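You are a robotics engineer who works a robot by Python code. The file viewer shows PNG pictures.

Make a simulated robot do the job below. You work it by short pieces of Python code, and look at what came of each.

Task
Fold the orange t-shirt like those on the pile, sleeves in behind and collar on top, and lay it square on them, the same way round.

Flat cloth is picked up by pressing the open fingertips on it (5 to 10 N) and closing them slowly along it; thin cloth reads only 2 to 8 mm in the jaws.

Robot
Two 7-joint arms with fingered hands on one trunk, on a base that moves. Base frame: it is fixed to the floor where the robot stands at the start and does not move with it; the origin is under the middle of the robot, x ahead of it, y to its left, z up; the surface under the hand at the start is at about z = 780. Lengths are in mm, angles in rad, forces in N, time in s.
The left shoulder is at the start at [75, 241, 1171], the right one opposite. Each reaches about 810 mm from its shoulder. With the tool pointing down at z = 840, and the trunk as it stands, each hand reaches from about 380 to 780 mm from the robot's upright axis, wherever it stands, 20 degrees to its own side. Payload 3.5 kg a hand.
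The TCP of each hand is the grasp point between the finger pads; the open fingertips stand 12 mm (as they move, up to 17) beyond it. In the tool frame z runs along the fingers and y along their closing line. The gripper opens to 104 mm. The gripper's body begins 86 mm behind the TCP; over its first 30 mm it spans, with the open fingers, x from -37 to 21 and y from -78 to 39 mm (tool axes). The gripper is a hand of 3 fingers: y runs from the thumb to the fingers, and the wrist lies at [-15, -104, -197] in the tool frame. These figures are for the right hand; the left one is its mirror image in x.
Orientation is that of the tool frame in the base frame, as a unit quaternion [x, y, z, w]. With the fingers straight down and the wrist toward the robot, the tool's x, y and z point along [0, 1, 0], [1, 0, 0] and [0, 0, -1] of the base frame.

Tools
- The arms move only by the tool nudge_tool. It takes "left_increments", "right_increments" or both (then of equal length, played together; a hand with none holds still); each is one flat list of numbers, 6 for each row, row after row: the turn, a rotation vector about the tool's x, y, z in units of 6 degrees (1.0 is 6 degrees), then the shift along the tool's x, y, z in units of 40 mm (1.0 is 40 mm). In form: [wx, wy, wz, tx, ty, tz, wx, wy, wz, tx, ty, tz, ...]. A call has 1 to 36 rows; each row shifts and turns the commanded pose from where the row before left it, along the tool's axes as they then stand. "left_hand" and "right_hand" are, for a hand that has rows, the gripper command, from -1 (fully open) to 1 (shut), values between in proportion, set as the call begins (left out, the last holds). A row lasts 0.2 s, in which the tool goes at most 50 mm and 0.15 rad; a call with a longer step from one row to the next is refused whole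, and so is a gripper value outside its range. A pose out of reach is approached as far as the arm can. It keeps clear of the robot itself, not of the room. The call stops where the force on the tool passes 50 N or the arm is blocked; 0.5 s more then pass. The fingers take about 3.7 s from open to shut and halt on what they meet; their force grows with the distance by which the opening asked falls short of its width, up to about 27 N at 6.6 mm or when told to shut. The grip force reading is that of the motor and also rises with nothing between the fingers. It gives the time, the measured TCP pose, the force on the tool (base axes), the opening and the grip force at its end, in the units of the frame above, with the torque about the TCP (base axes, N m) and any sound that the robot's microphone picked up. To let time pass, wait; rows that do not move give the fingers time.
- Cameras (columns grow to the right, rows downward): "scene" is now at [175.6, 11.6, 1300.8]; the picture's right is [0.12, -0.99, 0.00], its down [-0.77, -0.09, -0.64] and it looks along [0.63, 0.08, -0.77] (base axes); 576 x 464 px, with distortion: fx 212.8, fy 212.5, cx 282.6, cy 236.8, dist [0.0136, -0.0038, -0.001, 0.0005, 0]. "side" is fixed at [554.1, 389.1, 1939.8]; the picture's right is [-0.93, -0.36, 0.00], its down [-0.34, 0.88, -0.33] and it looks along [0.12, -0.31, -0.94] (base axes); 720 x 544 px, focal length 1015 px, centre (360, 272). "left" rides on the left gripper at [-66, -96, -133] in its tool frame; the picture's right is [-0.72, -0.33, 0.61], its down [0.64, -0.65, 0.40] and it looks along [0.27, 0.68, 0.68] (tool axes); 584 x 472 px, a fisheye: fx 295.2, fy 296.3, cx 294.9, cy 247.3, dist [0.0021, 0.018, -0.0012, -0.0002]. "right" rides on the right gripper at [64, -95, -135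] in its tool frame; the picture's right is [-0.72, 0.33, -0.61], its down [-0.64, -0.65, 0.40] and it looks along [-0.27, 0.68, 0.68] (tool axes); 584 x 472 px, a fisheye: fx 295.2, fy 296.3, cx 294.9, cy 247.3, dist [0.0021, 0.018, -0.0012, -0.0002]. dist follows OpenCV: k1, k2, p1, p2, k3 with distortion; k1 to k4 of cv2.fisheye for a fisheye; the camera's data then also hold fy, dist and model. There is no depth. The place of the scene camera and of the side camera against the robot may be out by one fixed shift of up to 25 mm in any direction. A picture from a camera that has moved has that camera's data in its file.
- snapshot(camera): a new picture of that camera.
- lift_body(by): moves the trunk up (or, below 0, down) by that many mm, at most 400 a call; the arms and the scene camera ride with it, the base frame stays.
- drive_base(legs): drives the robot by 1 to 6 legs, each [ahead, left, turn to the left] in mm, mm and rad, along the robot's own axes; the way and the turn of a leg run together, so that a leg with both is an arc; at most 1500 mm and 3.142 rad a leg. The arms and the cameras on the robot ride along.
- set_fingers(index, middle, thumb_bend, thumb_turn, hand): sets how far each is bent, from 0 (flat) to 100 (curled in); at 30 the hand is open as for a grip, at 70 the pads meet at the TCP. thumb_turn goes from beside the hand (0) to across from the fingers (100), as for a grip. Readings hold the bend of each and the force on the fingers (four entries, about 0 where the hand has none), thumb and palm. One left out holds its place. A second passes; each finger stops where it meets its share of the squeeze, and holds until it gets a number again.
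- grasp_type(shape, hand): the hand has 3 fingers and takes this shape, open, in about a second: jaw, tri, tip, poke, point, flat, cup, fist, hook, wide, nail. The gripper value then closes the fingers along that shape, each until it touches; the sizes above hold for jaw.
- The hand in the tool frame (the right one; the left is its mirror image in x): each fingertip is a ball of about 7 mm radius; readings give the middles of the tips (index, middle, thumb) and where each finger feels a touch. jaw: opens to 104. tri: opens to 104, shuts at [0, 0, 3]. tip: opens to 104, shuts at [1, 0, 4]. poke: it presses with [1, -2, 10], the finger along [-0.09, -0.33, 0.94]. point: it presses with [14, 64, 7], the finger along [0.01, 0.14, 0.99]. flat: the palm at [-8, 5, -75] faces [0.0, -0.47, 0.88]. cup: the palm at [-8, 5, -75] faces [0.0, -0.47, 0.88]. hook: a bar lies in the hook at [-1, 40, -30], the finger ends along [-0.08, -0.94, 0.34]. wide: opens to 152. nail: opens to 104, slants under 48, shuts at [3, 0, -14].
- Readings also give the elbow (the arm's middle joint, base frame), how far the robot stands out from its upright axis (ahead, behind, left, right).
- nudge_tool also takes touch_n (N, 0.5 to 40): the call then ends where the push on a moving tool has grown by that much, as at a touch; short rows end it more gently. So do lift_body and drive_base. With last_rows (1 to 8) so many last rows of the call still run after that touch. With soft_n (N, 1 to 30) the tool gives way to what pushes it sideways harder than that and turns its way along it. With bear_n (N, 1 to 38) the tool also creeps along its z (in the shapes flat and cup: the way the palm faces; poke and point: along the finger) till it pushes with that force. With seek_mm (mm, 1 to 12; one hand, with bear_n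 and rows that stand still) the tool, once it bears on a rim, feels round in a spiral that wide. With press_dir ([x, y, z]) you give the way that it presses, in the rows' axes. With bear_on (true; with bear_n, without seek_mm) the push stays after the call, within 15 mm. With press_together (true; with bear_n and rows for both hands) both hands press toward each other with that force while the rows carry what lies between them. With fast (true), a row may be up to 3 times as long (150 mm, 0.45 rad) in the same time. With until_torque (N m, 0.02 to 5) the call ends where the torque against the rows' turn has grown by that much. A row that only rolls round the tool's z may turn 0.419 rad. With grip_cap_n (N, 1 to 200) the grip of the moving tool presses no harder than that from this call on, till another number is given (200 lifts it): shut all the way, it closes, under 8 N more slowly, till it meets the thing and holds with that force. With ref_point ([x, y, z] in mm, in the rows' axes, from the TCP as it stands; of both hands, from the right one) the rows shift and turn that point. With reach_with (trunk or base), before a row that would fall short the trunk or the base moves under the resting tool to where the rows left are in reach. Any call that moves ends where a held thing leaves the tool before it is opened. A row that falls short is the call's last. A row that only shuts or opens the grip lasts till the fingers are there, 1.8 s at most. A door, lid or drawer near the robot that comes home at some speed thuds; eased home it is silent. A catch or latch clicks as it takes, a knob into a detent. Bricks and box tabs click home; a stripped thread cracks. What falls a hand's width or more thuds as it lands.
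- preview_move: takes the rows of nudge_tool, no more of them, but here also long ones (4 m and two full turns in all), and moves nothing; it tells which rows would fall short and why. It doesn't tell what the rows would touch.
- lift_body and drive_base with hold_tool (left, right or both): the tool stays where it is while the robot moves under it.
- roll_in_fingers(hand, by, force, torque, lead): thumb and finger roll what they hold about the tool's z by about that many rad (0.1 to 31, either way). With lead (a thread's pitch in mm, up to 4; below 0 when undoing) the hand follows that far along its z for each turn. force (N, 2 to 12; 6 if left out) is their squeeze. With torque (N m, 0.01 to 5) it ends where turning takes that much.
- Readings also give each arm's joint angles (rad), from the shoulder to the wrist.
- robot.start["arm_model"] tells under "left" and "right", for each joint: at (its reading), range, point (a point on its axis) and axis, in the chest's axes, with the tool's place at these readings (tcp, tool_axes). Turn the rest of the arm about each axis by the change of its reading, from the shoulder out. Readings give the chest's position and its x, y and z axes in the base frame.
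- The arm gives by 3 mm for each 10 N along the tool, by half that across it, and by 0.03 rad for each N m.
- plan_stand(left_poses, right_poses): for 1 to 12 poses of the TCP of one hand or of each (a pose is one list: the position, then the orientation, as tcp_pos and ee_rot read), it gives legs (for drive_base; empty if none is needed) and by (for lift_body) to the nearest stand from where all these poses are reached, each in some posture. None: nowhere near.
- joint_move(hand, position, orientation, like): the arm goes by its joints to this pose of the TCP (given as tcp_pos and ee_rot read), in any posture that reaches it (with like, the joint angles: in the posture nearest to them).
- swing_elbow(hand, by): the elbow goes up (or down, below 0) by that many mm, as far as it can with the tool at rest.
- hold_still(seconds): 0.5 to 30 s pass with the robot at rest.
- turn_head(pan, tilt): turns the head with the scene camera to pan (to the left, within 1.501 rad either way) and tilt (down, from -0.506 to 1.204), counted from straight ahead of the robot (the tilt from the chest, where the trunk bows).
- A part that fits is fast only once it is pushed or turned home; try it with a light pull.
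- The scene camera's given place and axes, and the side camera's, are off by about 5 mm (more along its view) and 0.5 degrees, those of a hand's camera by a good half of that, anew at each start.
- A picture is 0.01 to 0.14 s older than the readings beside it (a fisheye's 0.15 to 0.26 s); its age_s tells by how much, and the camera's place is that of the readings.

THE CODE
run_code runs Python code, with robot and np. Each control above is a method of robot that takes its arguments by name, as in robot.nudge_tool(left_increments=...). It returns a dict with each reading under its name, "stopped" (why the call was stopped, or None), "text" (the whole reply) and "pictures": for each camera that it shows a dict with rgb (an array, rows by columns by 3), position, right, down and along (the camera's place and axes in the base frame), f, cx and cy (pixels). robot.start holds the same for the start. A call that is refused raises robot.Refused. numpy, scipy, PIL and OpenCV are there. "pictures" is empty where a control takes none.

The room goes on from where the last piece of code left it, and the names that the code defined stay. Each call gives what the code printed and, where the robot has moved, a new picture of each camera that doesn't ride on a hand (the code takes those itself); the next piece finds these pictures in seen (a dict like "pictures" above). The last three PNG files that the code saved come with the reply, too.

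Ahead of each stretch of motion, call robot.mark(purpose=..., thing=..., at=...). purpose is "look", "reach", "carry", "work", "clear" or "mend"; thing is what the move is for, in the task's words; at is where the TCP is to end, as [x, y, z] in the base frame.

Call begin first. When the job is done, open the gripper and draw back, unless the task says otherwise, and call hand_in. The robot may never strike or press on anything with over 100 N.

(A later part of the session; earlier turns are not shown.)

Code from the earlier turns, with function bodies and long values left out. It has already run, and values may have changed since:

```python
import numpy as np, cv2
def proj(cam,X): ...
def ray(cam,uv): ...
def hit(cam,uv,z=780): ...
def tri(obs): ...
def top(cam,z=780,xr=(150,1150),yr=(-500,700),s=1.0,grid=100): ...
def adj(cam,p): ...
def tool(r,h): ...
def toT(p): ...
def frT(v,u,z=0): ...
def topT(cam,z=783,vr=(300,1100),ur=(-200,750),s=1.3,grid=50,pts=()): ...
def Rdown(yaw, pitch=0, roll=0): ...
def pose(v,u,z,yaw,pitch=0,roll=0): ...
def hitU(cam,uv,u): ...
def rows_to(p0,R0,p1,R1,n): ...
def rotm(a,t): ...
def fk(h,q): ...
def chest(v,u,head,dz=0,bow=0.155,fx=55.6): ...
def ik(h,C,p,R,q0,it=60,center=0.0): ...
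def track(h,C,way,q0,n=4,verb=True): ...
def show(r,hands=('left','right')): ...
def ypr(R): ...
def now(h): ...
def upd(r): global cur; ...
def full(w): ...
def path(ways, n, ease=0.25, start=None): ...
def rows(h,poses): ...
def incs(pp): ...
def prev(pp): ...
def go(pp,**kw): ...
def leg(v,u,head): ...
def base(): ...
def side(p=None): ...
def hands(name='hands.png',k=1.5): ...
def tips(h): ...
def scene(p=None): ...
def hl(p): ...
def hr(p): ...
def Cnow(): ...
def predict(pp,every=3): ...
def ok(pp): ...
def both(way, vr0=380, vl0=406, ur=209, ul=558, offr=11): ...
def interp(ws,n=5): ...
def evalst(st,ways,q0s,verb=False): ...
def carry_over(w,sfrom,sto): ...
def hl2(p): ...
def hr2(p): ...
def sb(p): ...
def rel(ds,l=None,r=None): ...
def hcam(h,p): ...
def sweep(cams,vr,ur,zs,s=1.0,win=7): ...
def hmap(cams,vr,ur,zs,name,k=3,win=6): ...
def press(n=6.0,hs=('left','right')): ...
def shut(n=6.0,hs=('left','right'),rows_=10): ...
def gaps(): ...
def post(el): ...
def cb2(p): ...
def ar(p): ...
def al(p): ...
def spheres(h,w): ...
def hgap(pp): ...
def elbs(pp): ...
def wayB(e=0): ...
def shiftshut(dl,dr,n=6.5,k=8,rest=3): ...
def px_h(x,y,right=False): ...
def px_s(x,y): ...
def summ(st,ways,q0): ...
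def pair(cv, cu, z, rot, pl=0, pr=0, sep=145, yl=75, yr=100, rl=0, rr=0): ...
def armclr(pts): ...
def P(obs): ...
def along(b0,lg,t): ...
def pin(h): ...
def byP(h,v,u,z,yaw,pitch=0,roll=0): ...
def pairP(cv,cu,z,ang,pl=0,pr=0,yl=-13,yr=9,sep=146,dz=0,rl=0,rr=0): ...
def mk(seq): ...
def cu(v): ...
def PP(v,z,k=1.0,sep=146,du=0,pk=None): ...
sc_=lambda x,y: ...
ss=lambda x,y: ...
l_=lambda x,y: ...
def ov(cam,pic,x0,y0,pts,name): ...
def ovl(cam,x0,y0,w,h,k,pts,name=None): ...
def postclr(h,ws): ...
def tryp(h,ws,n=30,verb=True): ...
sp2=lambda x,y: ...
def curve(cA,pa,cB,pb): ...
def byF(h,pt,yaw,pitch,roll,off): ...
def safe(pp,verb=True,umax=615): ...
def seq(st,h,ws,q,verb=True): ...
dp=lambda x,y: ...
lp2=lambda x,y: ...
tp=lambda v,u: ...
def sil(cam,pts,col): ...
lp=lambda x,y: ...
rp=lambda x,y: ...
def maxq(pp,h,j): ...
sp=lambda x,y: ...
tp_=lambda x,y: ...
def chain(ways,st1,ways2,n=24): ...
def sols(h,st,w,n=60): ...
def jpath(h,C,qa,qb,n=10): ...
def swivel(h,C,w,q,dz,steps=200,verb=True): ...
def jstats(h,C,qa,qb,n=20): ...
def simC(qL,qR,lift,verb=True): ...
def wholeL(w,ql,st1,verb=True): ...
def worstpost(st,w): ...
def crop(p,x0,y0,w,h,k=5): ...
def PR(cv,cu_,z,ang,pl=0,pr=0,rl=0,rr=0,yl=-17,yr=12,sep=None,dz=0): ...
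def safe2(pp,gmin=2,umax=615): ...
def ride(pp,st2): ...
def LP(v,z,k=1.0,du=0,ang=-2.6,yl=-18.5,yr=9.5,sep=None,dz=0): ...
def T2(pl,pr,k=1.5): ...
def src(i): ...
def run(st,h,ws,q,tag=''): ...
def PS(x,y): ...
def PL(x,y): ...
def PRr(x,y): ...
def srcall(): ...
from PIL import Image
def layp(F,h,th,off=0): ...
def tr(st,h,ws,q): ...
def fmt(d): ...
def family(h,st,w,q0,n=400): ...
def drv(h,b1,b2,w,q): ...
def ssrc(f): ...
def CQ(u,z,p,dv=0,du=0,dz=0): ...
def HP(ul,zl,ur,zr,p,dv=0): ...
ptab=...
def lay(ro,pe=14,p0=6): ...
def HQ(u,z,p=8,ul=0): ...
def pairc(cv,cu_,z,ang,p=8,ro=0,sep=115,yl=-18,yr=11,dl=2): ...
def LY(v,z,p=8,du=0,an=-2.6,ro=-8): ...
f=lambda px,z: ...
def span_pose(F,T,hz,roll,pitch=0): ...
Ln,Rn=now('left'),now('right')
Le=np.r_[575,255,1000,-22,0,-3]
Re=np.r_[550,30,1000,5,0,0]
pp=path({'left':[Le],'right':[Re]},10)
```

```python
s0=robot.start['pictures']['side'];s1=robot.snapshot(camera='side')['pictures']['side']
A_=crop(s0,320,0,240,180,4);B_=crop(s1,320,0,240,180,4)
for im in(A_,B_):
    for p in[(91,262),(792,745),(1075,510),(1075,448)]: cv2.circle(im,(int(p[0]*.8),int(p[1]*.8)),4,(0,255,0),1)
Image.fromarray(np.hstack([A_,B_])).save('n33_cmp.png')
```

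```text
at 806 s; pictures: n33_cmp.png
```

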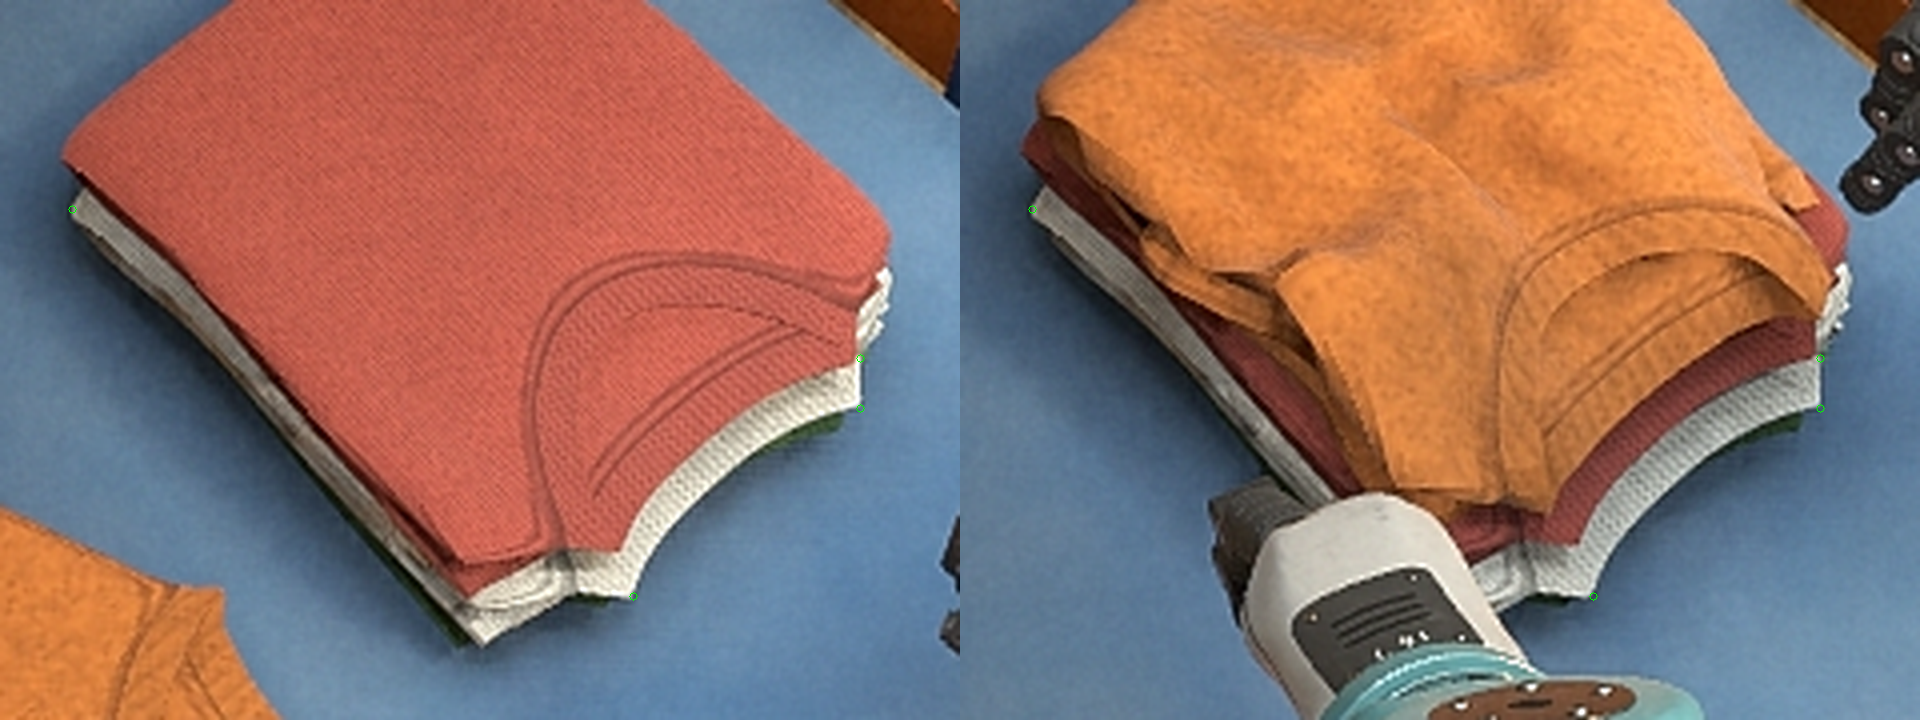

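Request:
hand_in()

```text
Handed in.
```

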